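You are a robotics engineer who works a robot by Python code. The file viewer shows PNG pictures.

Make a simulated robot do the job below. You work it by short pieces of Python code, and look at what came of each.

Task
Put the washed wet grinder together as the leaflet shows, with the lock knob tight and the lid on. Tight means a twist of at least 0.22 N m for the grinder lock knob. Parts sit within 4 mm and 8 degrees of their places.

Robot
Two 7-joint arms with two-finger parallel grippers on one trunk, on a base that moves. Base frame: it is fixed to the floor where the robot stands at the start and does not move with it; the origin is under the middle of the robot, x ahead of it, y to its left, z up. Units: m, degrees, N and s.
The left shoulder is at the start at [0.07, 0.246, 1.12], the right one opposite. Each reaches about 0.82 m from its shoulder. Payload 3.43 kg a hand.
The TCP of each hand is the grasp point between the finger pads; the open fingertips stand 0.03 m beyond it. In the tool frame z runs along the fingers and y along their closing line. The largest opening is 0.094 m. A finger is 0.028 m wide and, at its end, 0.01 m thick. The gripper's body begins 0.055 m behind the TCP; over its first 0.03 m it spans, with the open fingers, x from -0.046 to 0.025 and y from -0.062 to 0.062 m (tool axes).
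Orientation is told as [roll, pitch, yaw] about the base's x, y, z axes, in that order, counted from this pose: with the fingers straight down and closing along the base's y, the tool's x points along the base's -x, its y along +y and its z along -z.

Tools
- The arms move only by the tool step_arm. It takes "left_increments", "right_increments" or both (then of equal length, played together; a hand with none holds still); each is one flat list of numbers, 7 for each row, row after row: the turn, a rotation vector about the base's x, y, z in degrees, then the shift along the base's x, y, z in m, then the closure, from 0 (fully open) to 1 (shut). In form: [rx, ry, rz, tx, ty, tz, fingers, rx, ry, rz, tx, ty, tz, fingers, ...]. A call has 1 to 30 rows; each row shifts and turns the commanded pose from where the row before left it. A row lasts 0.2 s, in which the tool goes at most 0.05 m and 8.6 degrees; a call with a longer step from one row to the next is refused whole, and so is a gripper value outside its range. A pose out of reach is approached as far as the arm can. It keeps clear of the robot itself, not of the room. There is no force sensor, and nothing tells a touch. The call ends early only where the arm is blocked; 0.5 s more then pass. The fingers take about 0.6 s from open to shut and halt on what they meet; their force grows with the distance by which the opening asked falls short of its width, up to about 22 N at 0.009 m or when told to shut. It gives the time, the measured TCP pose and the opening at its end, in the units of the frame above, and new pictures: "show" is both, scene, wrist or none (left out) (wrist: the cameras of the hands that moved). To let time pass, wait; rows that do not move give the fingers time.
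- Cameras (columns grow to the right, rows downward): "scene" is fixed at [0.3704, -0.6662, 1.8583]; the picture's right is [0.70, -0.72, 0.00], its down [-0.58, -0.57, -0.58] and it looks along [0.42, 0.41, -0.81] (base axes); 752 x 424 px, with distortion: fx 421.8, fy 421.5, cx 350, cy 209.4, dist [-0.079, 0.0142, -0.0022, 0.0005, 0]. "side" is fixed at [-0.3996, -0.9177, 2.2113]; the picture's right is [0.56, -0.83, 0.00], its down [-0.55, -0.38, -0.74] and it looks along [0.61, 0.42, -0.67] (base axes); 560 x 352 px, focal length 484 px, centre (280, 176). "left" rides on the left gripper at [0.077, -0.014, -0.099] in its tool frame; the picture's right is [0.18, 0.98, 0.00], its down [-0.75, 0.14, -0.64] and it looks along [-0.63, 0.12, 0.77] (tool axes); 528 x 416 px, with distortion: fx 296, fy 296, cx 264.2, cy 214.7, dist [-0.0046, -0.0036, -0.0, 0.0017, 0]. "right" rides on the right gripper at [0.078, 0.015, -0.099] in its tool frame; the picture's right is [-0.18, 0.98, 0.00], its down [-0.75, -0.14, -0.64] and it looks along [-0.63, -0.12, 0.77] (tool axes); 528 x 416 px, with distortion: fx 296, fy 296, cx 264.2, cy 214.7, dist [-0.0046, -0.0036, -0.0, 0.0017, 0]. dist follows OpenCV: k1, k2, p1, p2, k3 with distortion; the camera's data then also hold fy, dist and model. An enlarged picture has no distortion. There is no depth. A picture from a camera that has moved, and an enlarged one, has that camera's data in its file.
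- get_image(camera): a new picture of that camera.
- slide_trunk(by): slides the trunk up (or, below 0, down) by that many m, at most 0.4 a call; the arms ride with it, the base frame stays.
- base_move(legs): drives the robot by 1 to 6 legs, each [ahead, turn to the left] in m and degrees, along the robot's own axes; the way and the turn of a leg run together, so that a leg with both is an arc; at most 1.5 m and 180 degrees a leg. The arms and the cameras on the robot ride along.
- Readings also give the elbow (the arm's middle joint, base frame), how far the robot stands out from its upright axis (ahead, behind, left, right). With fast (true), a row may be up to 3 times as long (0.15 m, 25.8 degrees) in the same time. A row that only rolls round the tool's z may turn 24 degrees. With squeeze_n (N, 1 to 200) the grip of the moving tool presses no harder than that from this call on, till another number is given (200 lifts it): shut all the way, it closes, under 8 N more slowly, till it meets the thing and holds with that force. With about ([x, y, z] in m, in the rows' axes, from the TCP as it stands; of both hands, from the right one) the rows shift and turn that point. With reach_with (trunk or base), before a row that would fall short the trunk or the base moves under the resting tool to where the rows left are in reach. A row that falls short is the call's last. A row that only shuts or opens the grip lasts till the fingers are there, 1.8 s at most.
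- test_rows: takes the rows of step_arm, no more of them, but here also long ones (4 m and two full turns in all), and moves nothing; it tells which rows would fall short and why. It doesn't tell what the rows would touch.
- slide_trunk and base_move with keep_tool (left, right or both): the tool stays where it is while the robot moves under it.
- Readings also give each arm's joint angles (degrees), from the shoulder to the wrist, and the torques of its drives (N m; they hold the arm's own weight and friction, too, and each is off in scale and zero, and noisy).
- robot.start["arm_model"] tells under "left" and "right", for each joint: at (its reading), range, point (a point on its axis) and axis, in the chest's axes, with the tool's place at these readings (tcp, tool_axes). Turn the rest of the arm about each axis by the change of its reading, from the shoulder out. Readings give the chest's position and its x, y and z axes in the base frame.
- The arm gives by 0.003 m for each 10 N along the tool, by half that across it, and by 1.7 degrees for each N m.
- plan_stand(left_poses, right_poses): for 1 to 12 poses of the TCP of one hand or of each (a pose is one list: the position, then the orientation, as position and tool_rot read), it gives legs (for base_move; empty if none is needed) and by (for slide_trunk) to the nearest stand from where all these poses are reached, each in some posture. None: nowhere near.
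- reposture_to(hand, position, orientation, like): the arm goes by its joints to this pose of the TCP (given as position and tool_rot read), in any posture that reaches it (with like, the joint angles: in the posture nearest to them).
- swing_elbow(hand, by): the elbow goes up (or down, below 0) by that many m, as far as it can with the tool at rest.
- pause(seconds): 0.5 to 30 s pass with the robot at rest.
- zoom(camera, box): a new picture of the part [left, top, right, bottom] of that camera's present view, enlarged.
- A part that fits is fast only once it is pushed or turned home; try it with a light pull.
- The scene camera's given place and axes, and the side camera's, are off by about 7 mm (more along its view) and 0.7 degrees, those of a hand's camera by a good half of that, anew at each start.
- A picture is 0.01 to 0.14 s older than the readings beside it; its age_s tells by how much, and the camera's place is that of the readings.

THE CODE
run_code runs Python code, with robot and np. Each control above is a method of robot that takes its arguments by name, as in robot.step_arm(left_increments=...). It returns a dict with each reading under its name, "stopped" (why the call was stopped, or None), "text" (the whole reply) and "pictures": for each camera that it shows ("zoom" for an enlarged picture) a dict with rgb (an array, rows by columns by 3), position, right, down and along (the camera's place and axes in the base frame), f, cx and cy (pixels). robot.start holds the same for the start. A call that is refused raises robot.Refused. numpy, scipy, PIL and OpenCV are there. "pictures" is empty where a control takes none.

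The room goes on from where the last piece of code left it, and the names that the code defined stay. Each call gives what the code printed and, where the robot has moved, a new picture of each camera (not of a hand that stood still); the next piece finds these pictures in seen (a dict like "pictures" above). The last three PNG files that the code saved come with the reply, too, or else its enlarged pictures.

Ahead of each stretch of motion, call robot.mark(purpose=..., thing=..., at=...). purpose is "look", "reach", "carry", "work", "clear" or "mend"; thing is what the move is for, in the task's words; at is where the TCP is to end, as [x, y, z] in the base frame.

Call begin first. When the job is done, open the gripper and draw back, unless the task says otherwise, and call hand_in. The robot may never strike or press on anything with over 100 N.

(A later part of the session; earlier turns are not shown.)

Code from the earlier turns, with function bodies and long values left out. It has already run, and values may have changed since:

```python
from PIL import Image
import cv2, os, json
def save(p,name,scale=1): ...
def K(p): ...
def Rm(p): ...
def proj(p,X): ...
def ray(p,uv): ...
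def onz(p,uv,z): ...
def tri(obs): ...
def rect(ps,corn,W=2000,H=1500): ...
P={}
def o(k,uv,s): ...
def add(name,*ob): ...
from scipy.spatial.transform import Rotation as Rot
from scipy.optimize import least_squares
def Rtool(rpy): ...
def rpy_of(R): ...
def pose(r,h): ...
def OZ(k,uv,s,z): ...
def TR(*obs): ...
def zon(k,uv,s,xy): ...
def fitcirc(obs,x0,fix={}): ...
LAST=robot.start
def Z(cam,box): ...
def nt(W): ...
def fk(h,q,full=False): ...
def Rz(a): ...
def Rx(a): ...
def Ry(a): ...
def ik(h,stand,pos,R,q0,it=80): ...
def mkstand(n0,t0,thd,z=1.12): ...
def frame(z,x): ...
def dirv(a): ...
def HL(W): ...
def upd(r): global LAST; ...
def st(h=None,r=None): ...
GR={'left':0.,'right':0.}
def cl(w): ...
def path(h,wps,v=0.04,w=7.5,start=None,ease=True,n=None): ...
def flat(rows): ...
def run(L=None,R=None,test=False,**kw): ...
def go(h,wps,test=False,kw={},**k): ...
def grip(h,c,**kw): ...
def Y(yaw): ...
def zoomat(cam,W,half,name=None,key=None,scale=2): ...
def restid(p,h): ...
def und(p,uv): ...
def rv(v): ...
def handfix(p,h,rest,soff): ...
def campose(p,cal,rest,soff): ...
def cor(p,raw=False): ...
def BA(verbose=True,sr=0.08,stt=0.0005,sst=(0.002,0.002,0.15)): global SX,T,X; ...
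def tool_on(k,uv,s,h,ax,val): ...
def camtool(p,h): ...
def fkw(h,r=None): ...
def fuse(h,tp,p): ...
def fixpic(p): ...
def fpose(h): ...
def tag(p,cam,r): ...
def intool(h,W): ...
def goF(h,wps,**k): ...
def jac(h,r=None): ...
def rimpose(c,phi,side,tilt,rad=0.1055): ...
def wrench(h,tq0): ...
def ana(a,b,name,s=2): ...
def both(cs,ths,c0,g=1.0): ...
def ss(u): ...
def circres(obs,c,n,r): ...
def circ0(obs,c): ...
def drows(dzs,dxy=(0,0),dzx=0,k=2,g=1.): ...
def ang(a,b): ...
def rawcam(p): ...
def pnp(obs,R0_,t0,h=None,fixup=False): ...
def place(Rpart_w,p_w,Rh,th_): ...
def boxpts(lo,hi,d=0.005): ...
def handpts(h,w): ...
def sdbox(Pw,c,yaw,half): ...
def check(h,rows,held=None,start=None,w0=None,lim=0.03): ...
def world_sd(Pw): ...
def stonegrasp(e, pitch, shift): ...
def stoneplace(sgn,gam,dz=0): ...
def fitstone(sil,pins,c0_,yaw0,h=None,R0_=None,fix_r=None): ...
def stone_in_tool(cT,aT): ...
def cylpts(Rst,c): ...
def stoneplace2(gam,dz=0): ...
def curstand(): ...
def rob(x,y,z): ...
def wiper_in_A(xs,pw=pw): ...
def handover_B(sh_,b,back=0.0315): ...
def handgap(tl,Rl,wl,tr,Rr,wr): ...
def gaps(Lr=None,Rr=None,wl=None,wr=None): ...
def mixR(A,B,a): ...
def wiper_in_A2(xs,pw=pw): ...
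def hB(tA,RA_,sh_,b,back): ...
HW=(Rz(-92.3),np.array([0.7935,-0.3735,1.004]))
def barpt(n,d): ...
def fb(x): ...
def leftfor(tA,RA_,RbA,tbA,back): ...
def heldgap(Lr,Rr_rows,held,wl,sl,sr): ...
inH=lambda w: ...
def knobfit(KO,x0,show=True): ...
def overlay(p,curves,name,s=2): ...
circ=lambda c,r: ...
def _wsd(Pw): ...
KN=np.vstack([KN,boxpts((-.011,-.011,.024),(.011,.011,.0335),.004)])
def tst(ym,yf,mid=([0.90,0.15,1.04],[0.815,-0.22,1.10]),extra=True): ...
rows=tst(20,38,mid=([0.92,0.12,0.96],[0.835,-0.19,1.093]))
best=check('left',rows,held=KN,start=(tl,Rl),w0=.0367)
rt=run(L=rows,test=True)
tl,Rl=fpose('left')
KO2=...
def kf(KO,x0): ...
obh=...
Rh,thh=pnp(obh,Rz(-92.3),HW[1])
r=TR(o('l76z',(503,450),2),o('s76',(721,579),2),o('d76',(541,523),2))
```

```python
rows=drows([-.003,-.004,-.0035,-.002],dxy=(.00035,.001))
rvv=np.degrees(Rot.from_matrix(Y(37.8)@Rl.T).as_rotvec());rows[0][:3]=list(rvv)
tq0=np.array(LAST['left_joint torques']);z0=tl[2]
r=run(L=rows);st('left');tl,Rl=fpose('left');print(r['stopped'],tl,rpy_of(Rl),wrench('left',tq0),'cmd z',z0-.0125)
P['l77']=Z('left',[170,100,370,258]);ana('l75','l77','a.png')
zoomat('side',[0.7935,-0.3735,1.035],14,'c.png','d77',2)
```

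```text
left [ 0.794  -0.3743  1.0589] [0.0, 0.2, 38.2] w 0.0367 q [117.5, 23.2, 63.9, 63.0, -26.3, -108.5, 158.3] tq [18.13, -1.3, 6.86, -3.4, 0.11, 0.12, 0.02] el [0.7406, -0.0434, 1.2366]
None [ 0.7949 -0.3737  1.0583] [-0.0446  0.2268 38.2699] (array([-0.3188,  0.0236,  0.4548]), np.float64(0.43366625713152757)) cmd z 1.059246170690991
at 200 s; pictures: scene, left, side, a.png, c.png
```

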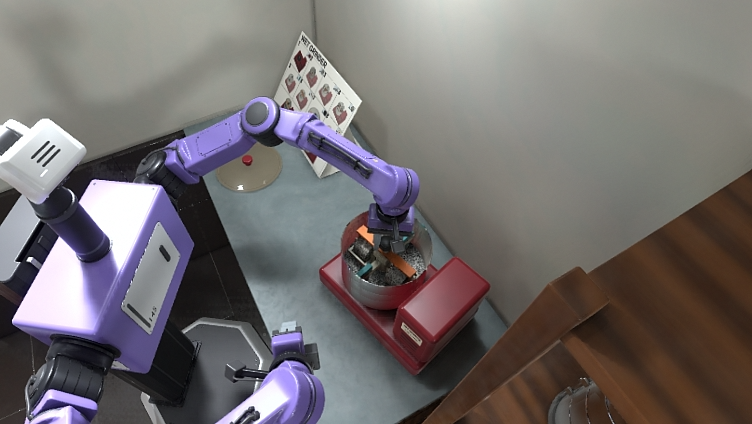

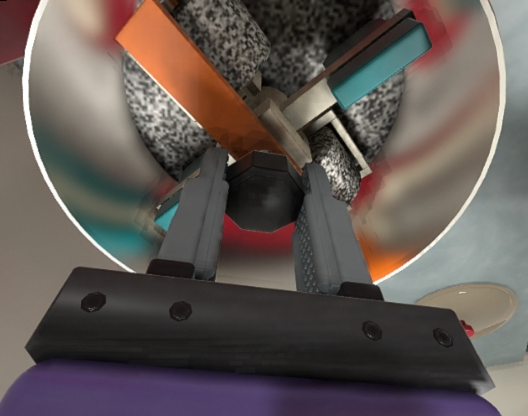

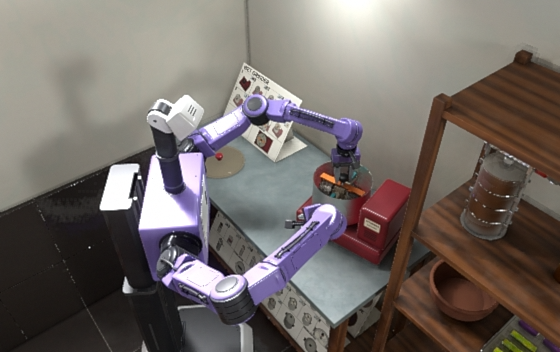

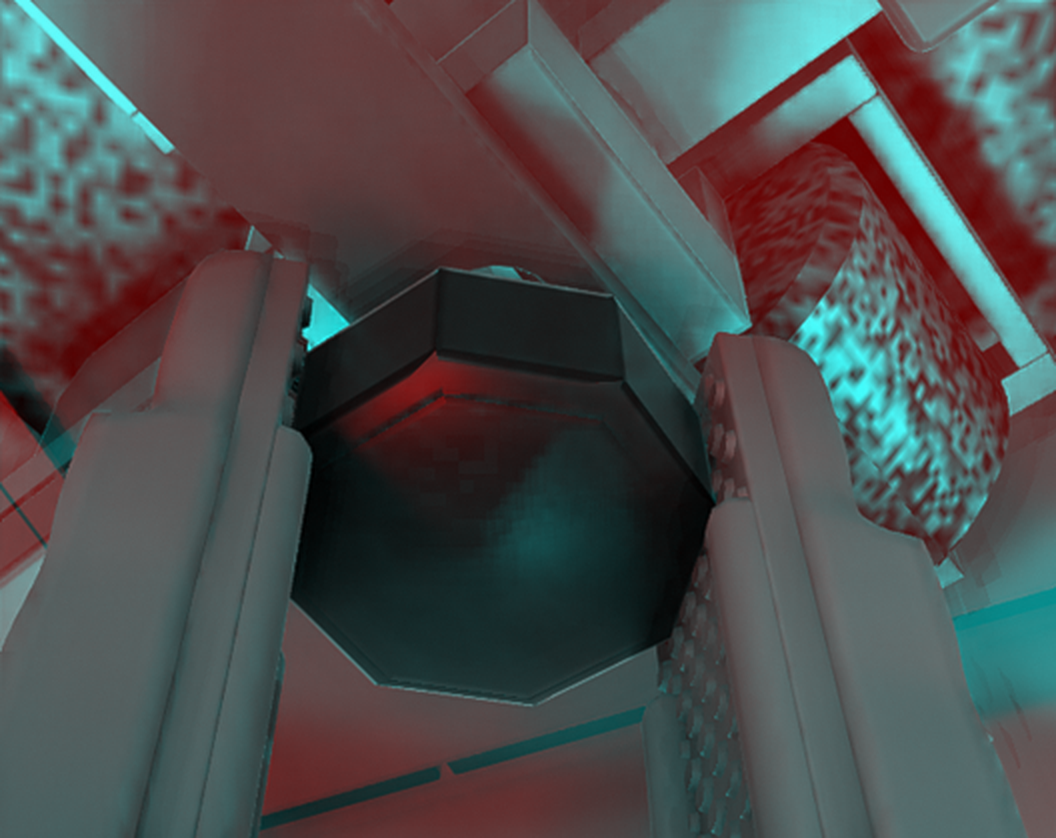

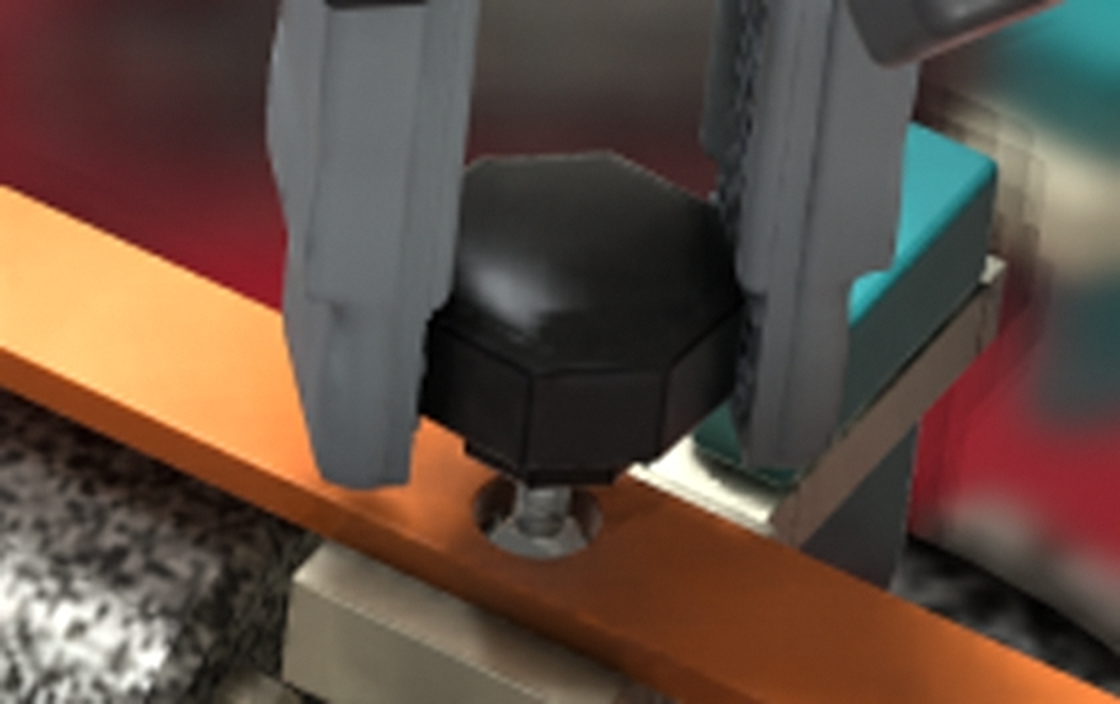

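```python
zc=1.0588;tq0=np.array(LAST['left_joint torques'])
for i in range(4):
    r=run(L=drows([-.0015,-.0015],dxy=(-.0004,0) if i==0 else (0,0)));zc-=.003
    tl,Rl=fpose('left');F,Fz=wrench('left',tq0);print(round(zc,4),tl,LAST['left_position'],rpy_of(Rl).round(2),F.round(1),round(Fz,1),LAST['left_joint torques'])
    if tl[2]-zc>.0011 or Fz<-3.0: break
P['l78']=Z('left',[170,100,370,258]);ana('l75','l78','a.png')
zoomat('side',[0.7935,-0.3735,1.035],14,'c.png','d78',2)
```

```text
1.0558 [ 0.795  -0.3738  1.0555] [0.7941, -0.3738, 1.0558] [-0.04  0.24 38.29] [ 0.3 -3.  -0.4] 0.2 [18.13, -2.28, 6.98, -3.79, 0.17, 0.05, 0.06]
1.0528 [ 0.7952 -0.3738  1.0535] [0.7949, -0.374, 1.0534] [-0.06  0.28 38.28] [ 1.  -3.1 -0.6] 0.0 [18.14, -2.04, 6.63, -3.98, 0.08, 0.09, 0.05]
1.0498 [ 0.7939 -0.3743  1.0506] [0.7939, -0.3745, 1.0508] [-0.02  0.24 38.3 ] [-1.3 -0.3  0.1] 0.1 [18.11, -1.79, 7.34, -3.0, 0.41, 0.37, 0.06]
1.0468 [ 0.7947 -0.3737  1.0481] [0.7945, -0.374, 1.0484] [-0.03  0.17 38.28] [-3.2  0.6  0.4] 0.1 [18.49, -2.69, 7.05, -2.33, 0.54, 0.42, 0.13]
at 203 s; pictures: scene, left, side, a.png, c.png
```

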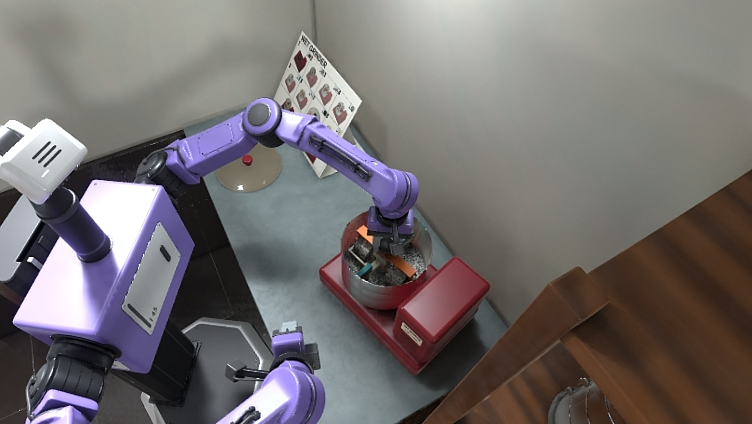

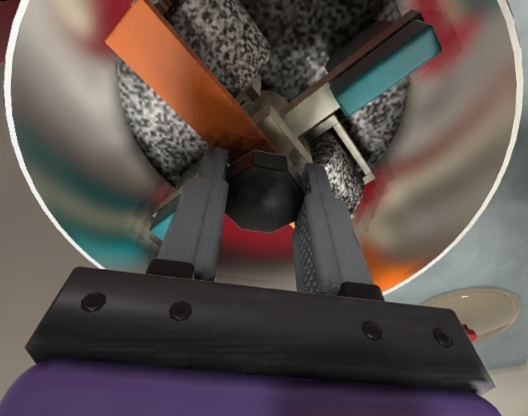

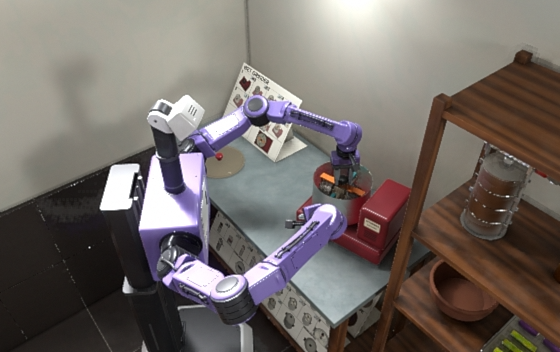

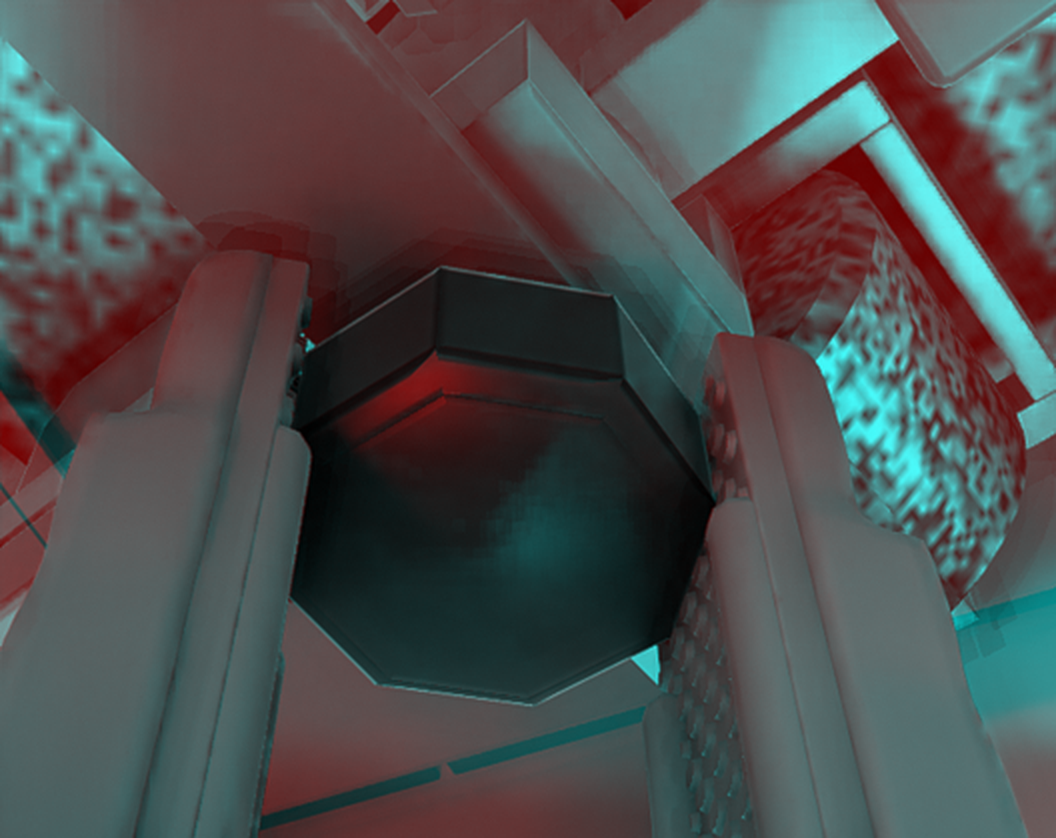

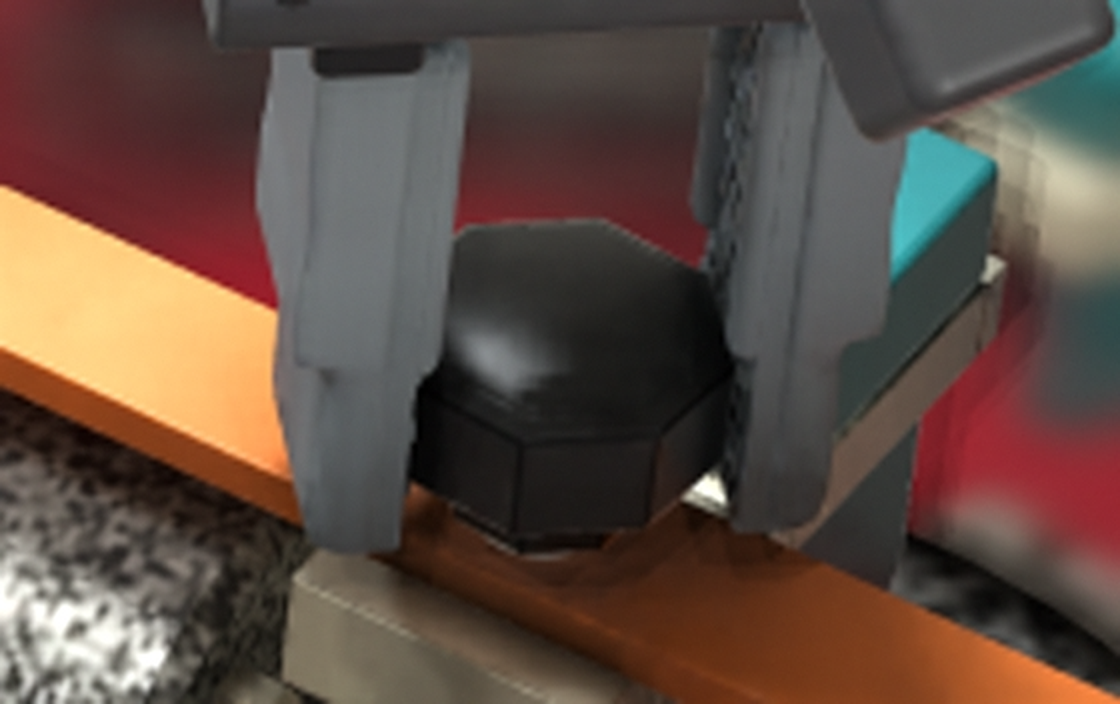

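```python
r=run(L=drows([-.001,-.001],dxy=(.0007,0)));zc-=.002
tl,Rl=fpose('left');F,Fz=wrench('left',tq0);print(round(zc,4),tl,LAST['left_position'],rpy_of(Rl).round(2),F.round(1),round(Fz,1),LAST['left_joint torques'])
P['l79']=Z('left',[170,100,370,258]);ana('l78','l79','a.png')
zoomat('side',[0.7935,-0.3735,1.035],14,None,'d79',2);ana('d78','d79','c.png')
```

```text
1.0448 [ 0.7946 -0.3736  1.0481] [0.7945, -0.3739, 1.0484] [-0.13  0.22 38.28] [-1.6 -1.7 -4.7] -4.4 [15.69, -2.83, 5.96, -2.51, 0.58, 0.11, 0.02]
at 203 s; pictures: scene, side, a.png, c.png
```

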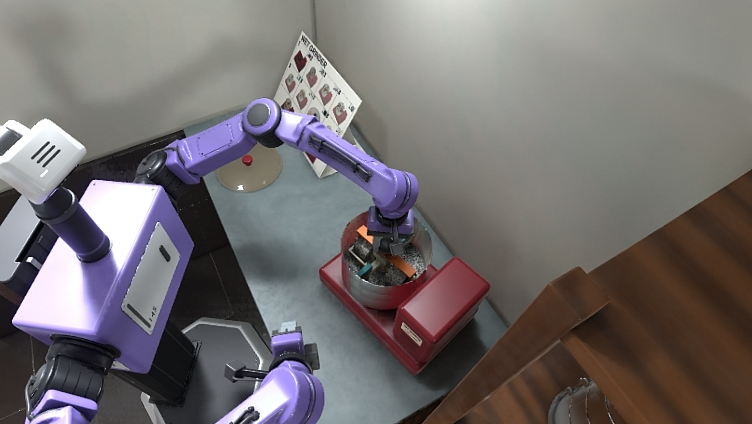

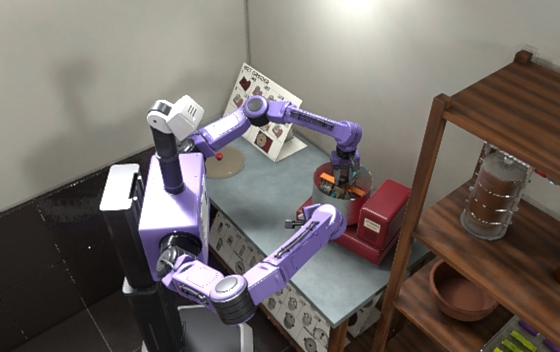

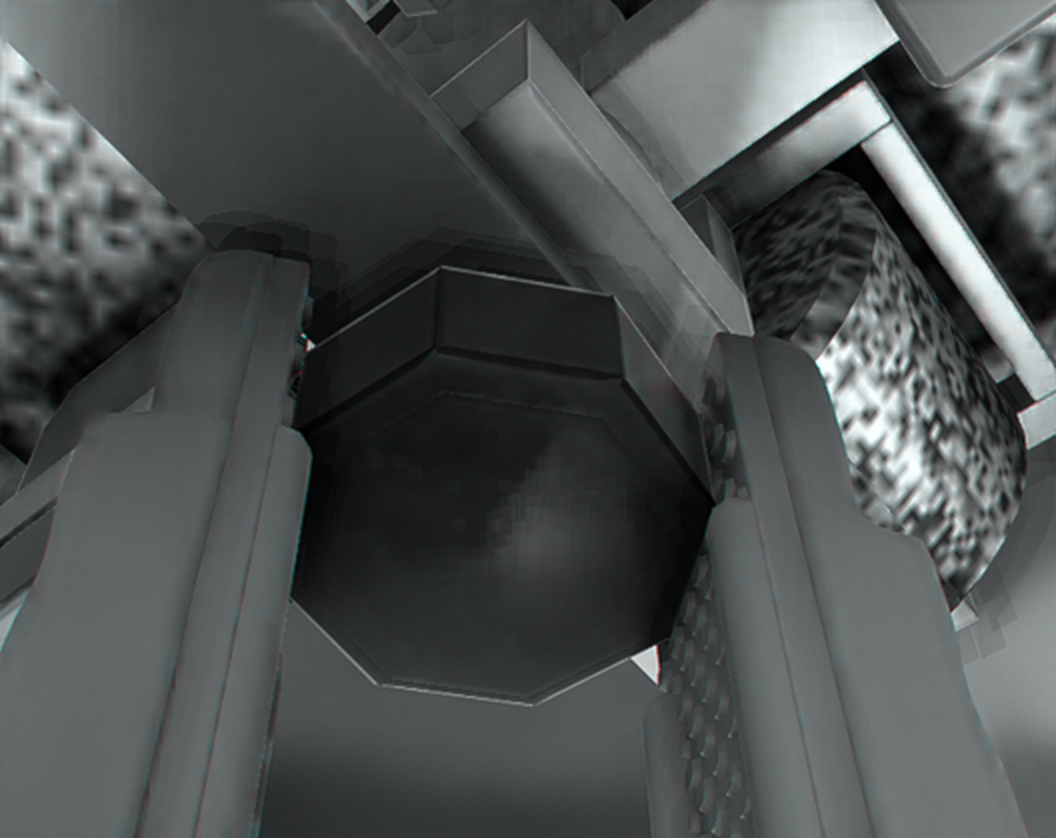

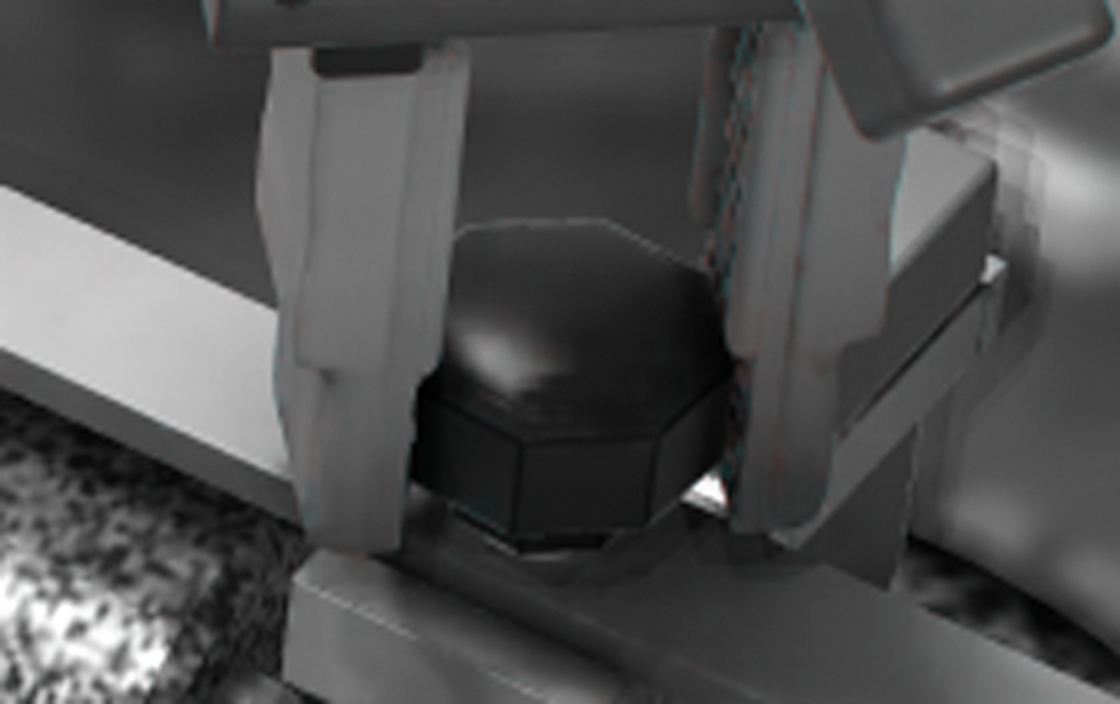

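```python
robot.mark(purpose='work',thing='lock knob',at=[0.7945,-0.3738,1.044])
LOG=[]
def turn(steps,dz=0.,**kw):
    global zc
    tot=sum(steps);rows=[[0,0,-s_,0,0,dz*s_/tot,GR['left']] for s_ in steps]
    r=run(L=rows,**kw);zc+=dz
    tl,Rl=fpose('left');F,Fz=wrench('left',tq0)
    print('zc',round(zc,4),'p',tl,'rpy',rpy_of(Rl).round(2),'w',LAST['left_width'],'F',F.round(1),'q',LAST['left_joint angles'],'tq',LAST['left_joint torques'],r['stopped'])
    LOG.append((tot,zc,tl,rpy_of(Rl),LAST['left_joint torques']));return r
turn([8,14,18,18,18,14])
P['l80']=Z('left',[170,100,370,258]);ana('l79','l80','a.png')
zoomat('side',[0.7935,-0.3735,1.035],14,'c.png','d80',2)
```

```text
zc 1.0448 p [ 0.7939 -0.3741  1.0478] rpy [ -0.02  -0.01 -51.54] w 0.0368 F [-6.1  5.4 -4.8] q [106.0, 26.1, 83.4, 63.4, -36.7, -119.6, 77.7] tq [14.66, -2.45, 6.16, -0.77, 0.51, 0.08, 0.01] None
at 205 s; pictures: scene, left, side, a.png, c.png
```

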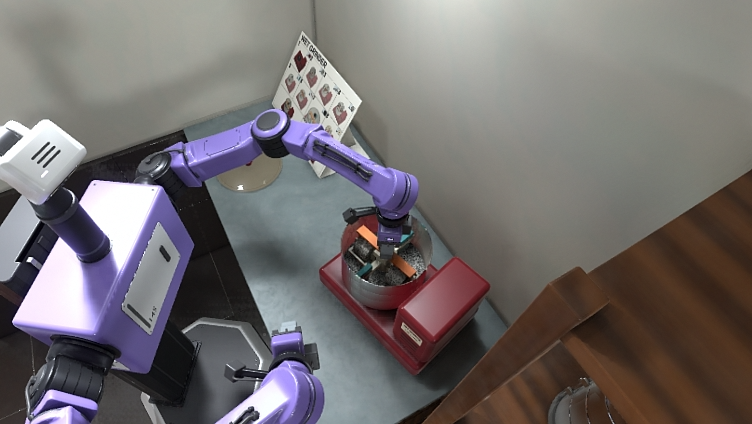

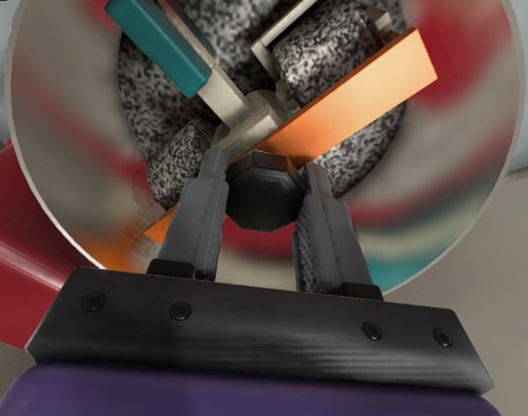

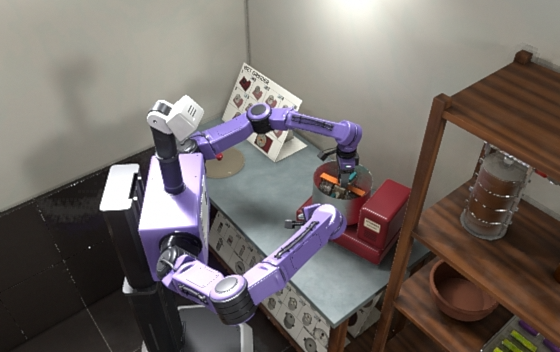

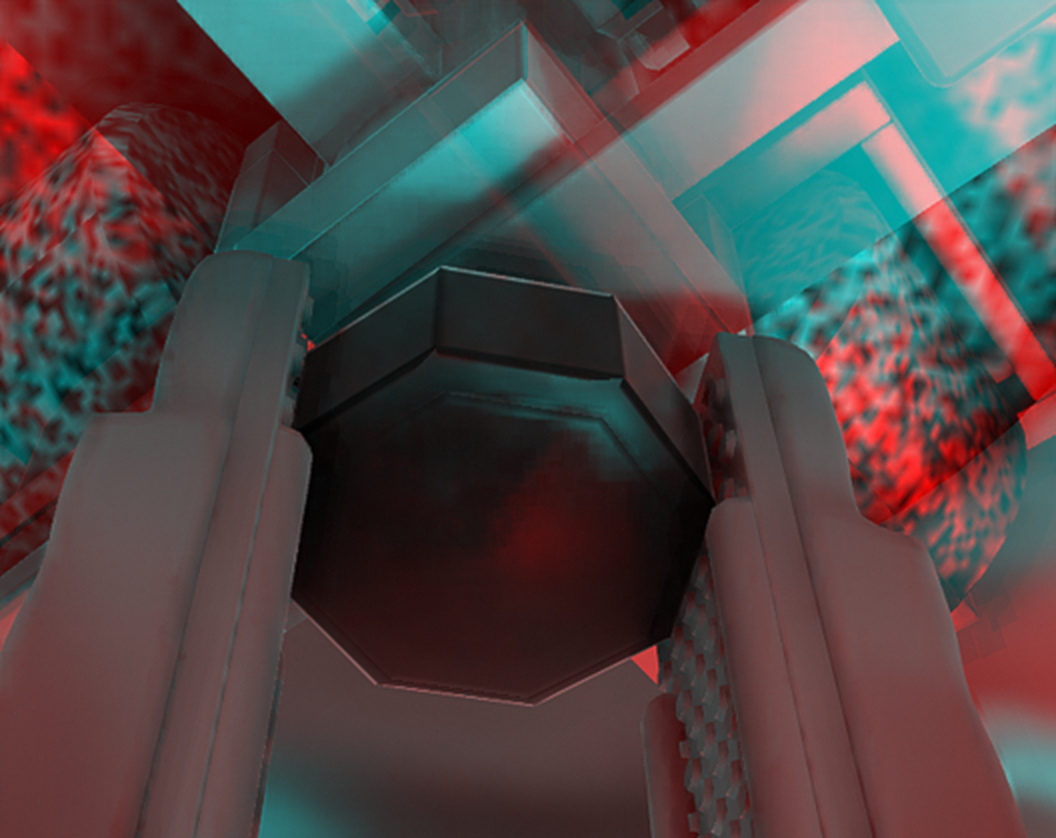

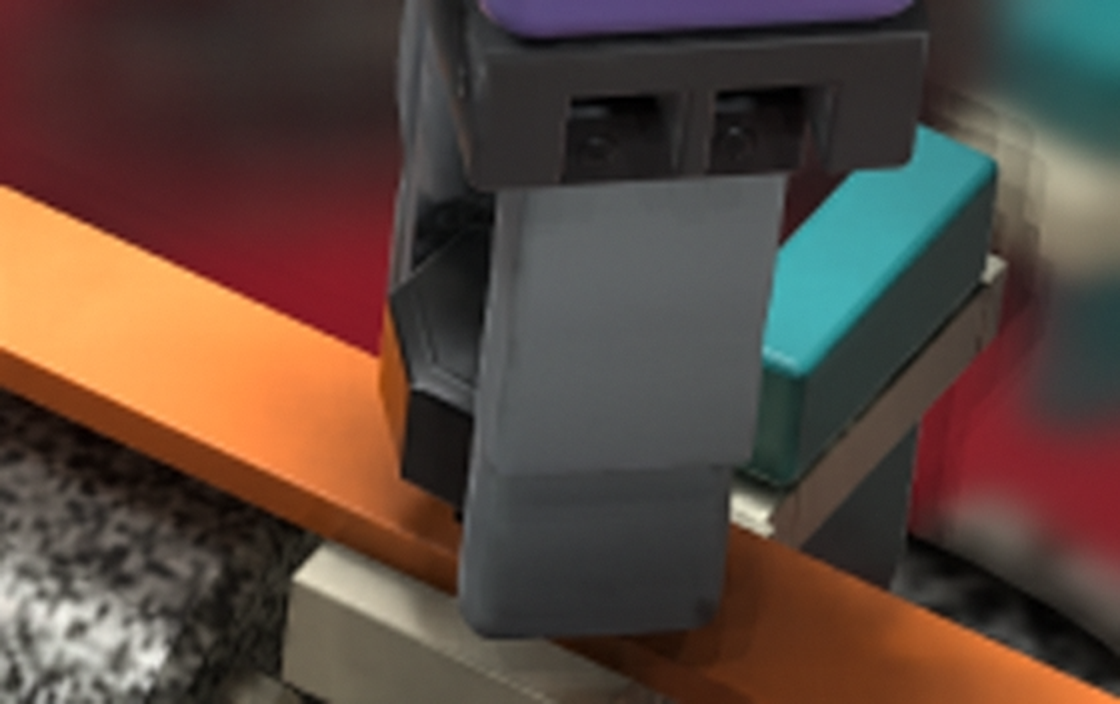

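```python
turn([12,22,22,22,22,22,22,22,14],dz=-.0003)
P['l81']=Z('left',[170,100,370,258]);ana('l79','l81','a.png')
zoomat('side',[0.7935,-0.3735,1.035],14,'c.png','d81',2)
print([l for l in LAST['text'].split('\n') if 'allow' in l])
```

```text
zc 1.0445 p [ 0.7941 -0.3729  1.047 ] rpy [  0.08   0.16 127.66] w 0.0368 F [-14.2  24.6   0.5] q [89.6, 24.7, 111.9, 64.4, -45.8, -140.4, -88.8] tq [16.3, -0.77, 5.35, 1.36, 0.23, -0.04, 0.06] None
["left joints allow a turn about the tool's z of: [100.0, -330.0]"]
at 207 s; pictures: scene, left, side, a.png, c.png
```

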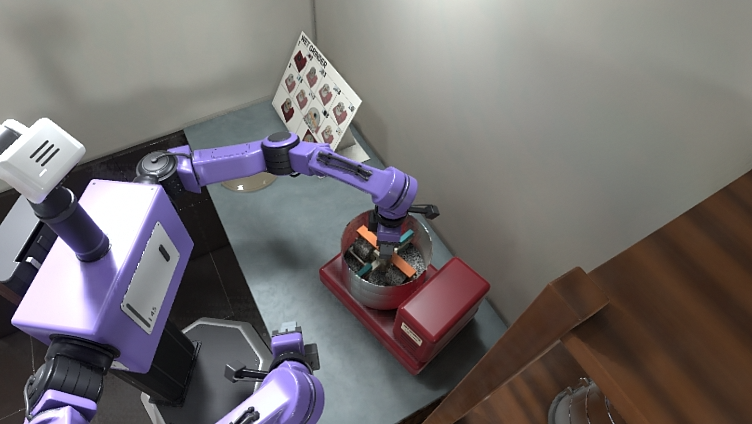

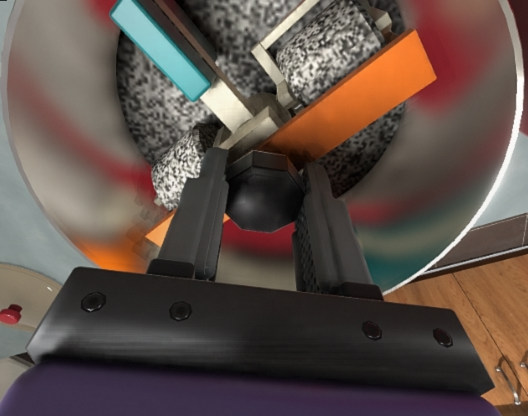

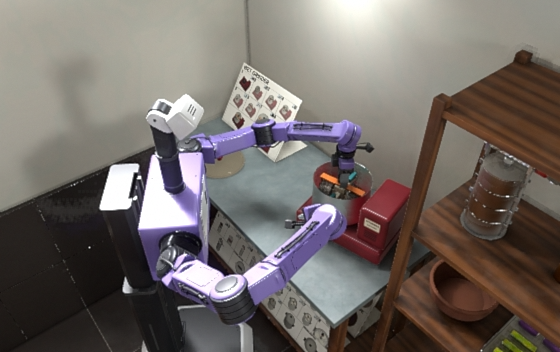

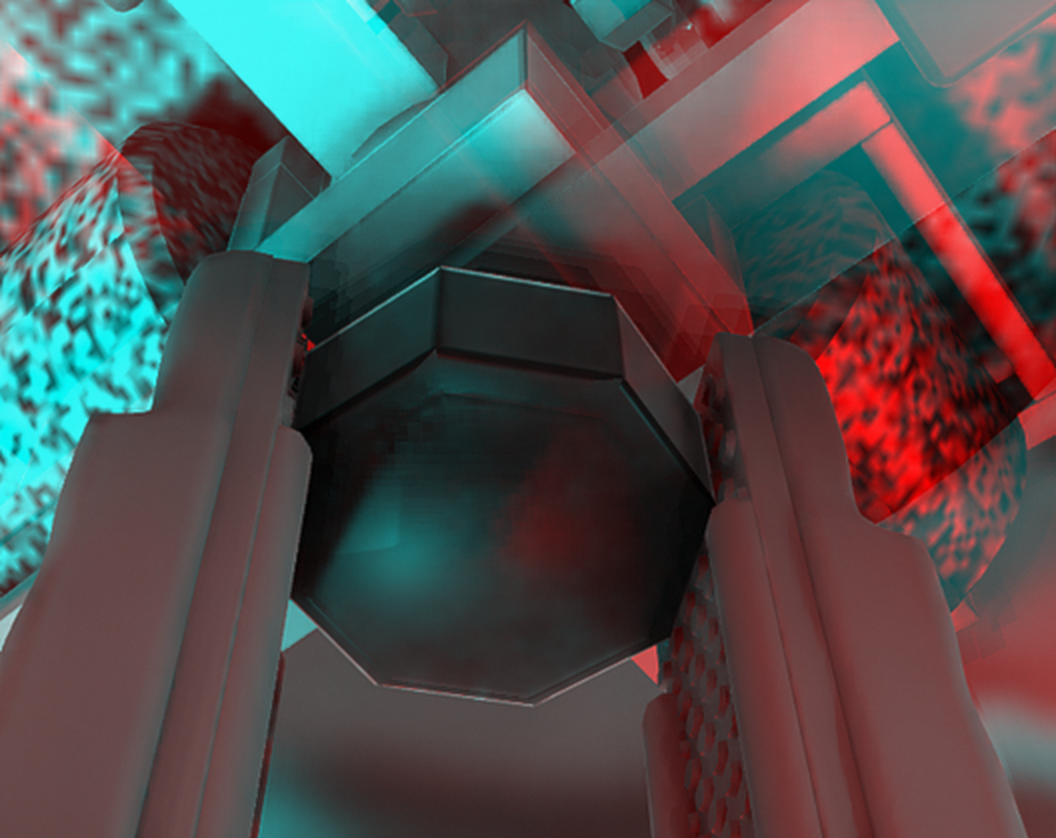

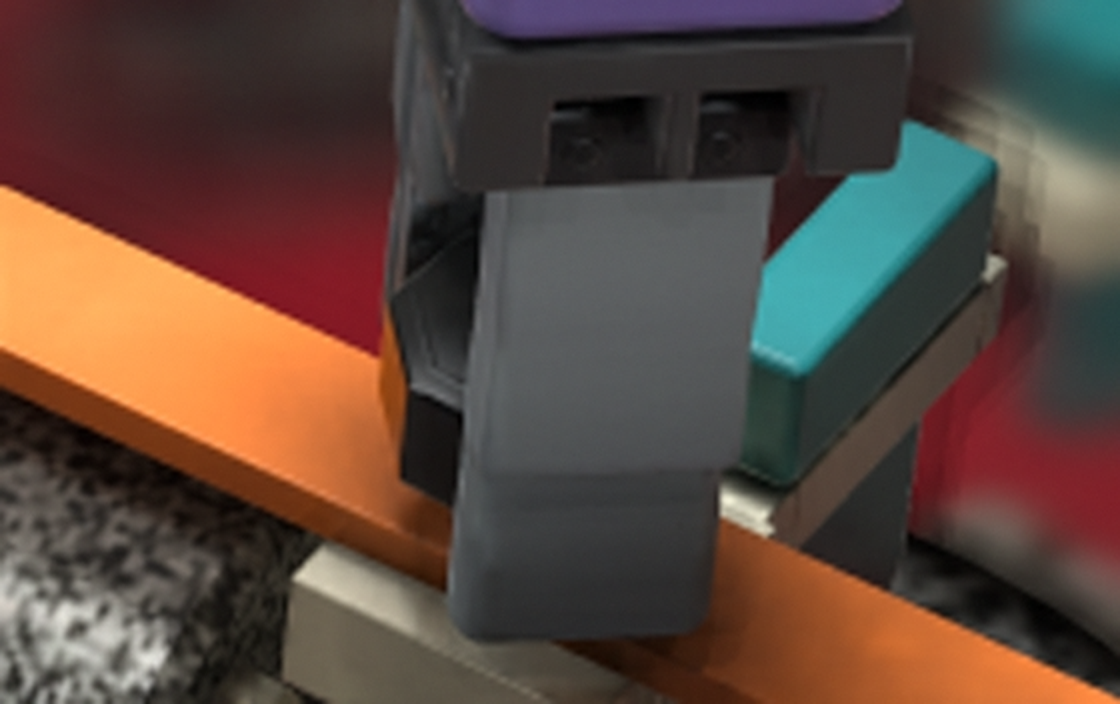

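```python
def crop(k,box,s=2,up=4,gam=.6):
    im=np.asarray(P[k]['rgb']).astype(np.float32)/255;b=[int(v/s) for v in box];c=im[b[1]:b[3],b[0]:b[2]]**gam
    return cv2.resize((c*255).astype(np.uint8),None,fx=up*s,fy=up*s,interpolation=cv2.INTER_CUBIC)
A_=crop('d80',(360,220,520,540),up=3);B_=crop('d81',(360,220,520,540),up=3)
g=lambda x:cv2.cvtColor(x,cv2.COLOR_RGB2GRAY)
Image.fromarray(np.hstack([A_,B_,np.dstack([g(A_),g(B_),g(B_)])])).save('a.png')
zoomat('scene',[0.7935,-0.3735,1.03],18,'b.png','s81',2)
st('left')
```

```text
left [ 0.7931 -0.3741  1.0482] [0.1, 0.1, 127.6] w 0.0368 q [89.6, 24.7, 111.9, 64.4, -45.8, -140.4, -88.8] tq [16.3, -0.77, 5.35, 1.36, 0.23, -0.04, 0.06] el [0.7595, -0.0562, 1.1307]
at 207 s; pictures: a.png, b.png
```

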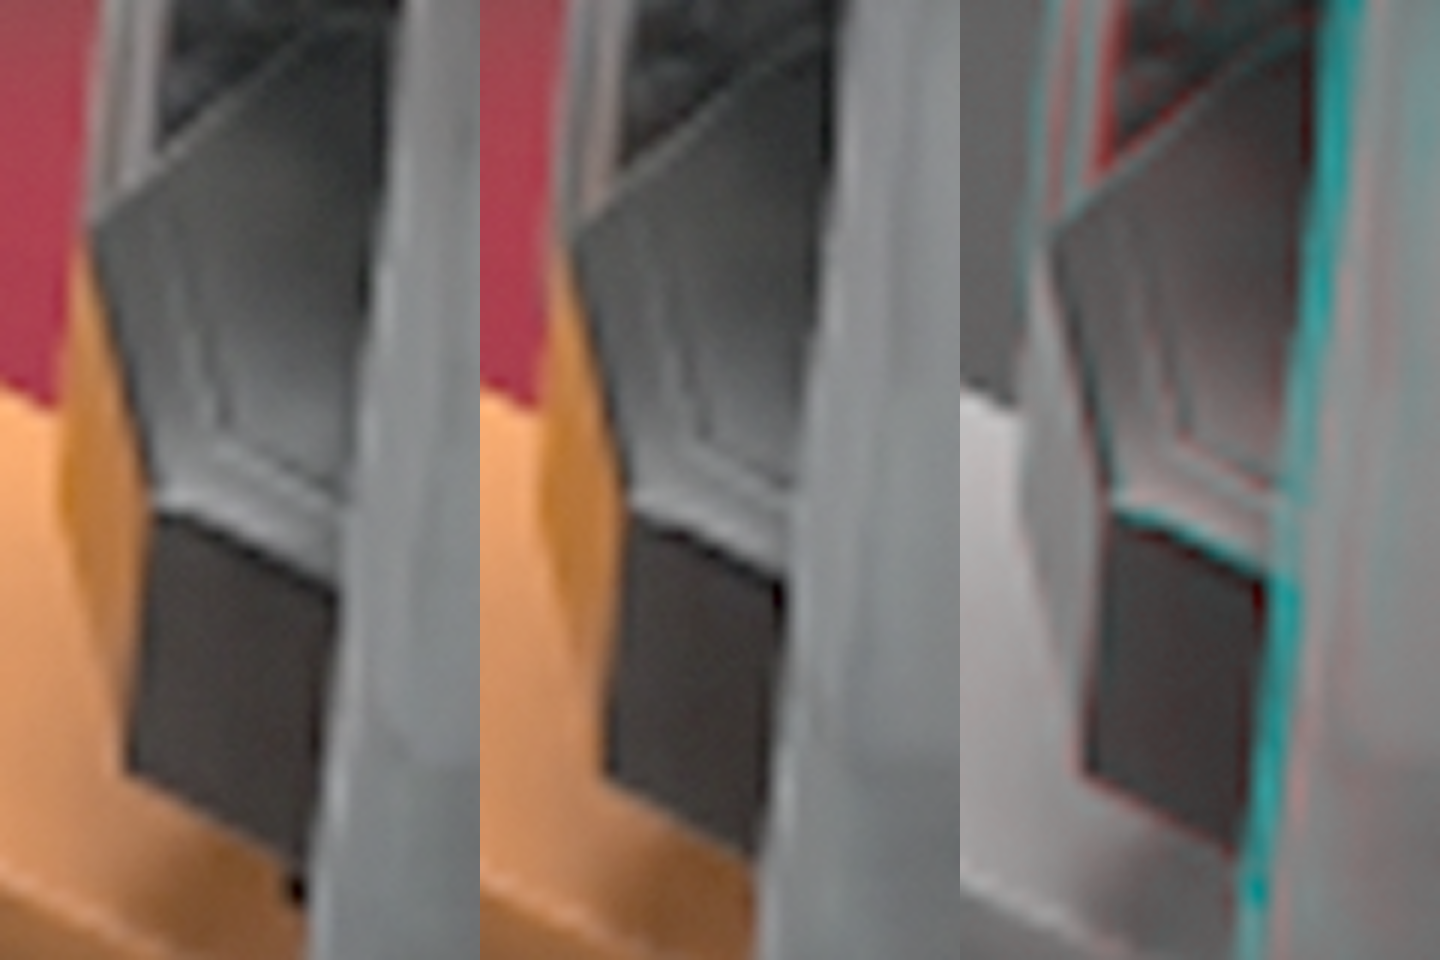

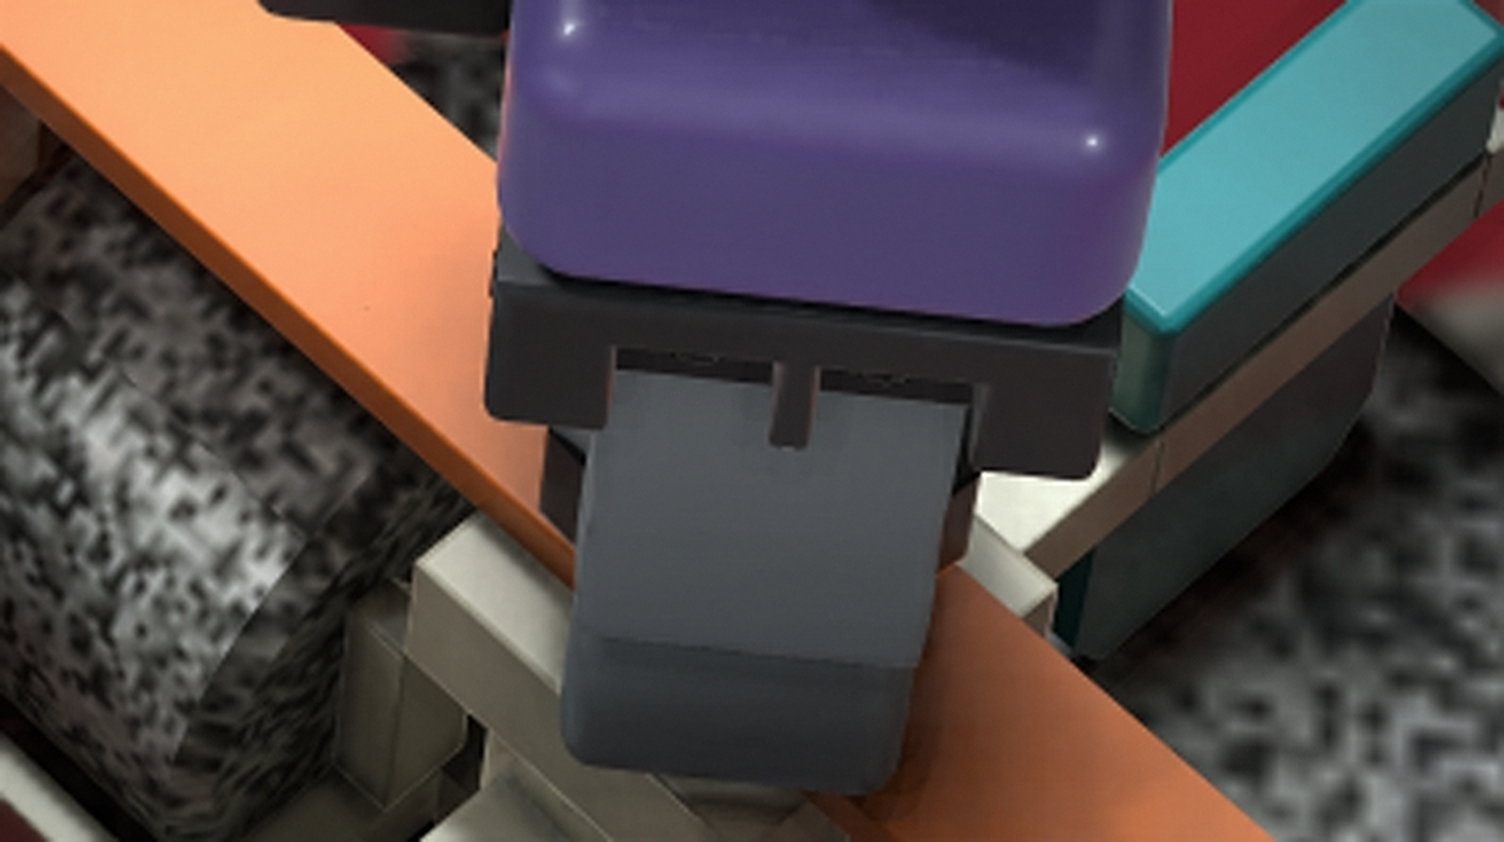

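```python
turn([12,20,20,14],dz=-.0002)
P['l82']=Z('left',[170,100,370,258]);ana('l79','l82','a.png')
zoomat('side',[0.7935,-0.3735,1.035],14,'c.png','d82',2)
zoomat('scene',[0.7935,-0.3735,1.03],18,'b.png','s82',2)
print([l for l in LAST['text'].split('\n') if 'allow' in l]);st('left')
```

```text
zc 1.0443 p [ 0.794  -0.3733  1.0476] rpy [ 0.1   0.29 62.21] w 0.0368 F [-16.5  23.8  -0.4] q [87.7, 24.0, 115.3, 64.2, -46.4, -143.4, -152.4] tq [15.39, -2.1, 5.69, 1.94, 0.33, 0.14, 0.04] None
["left joints allow a turn about the tool's z of: [30.0, -360.0]"]
left [ 0.7936 -0.374   1.048 ] [0.2, 0.3, 62.2] w 0.0368 q [87.7, 24.0, 115.3, 64.2, -46.4, -143.4, -152.4] tq [15.39, -2.1, 5.69, 1.94, 0.33, 0.14, 0.04] el [0.757, -0.0597, 1.1279]
at 209 s; pictures: scene, left, side, a.png, c.png, b.png
```

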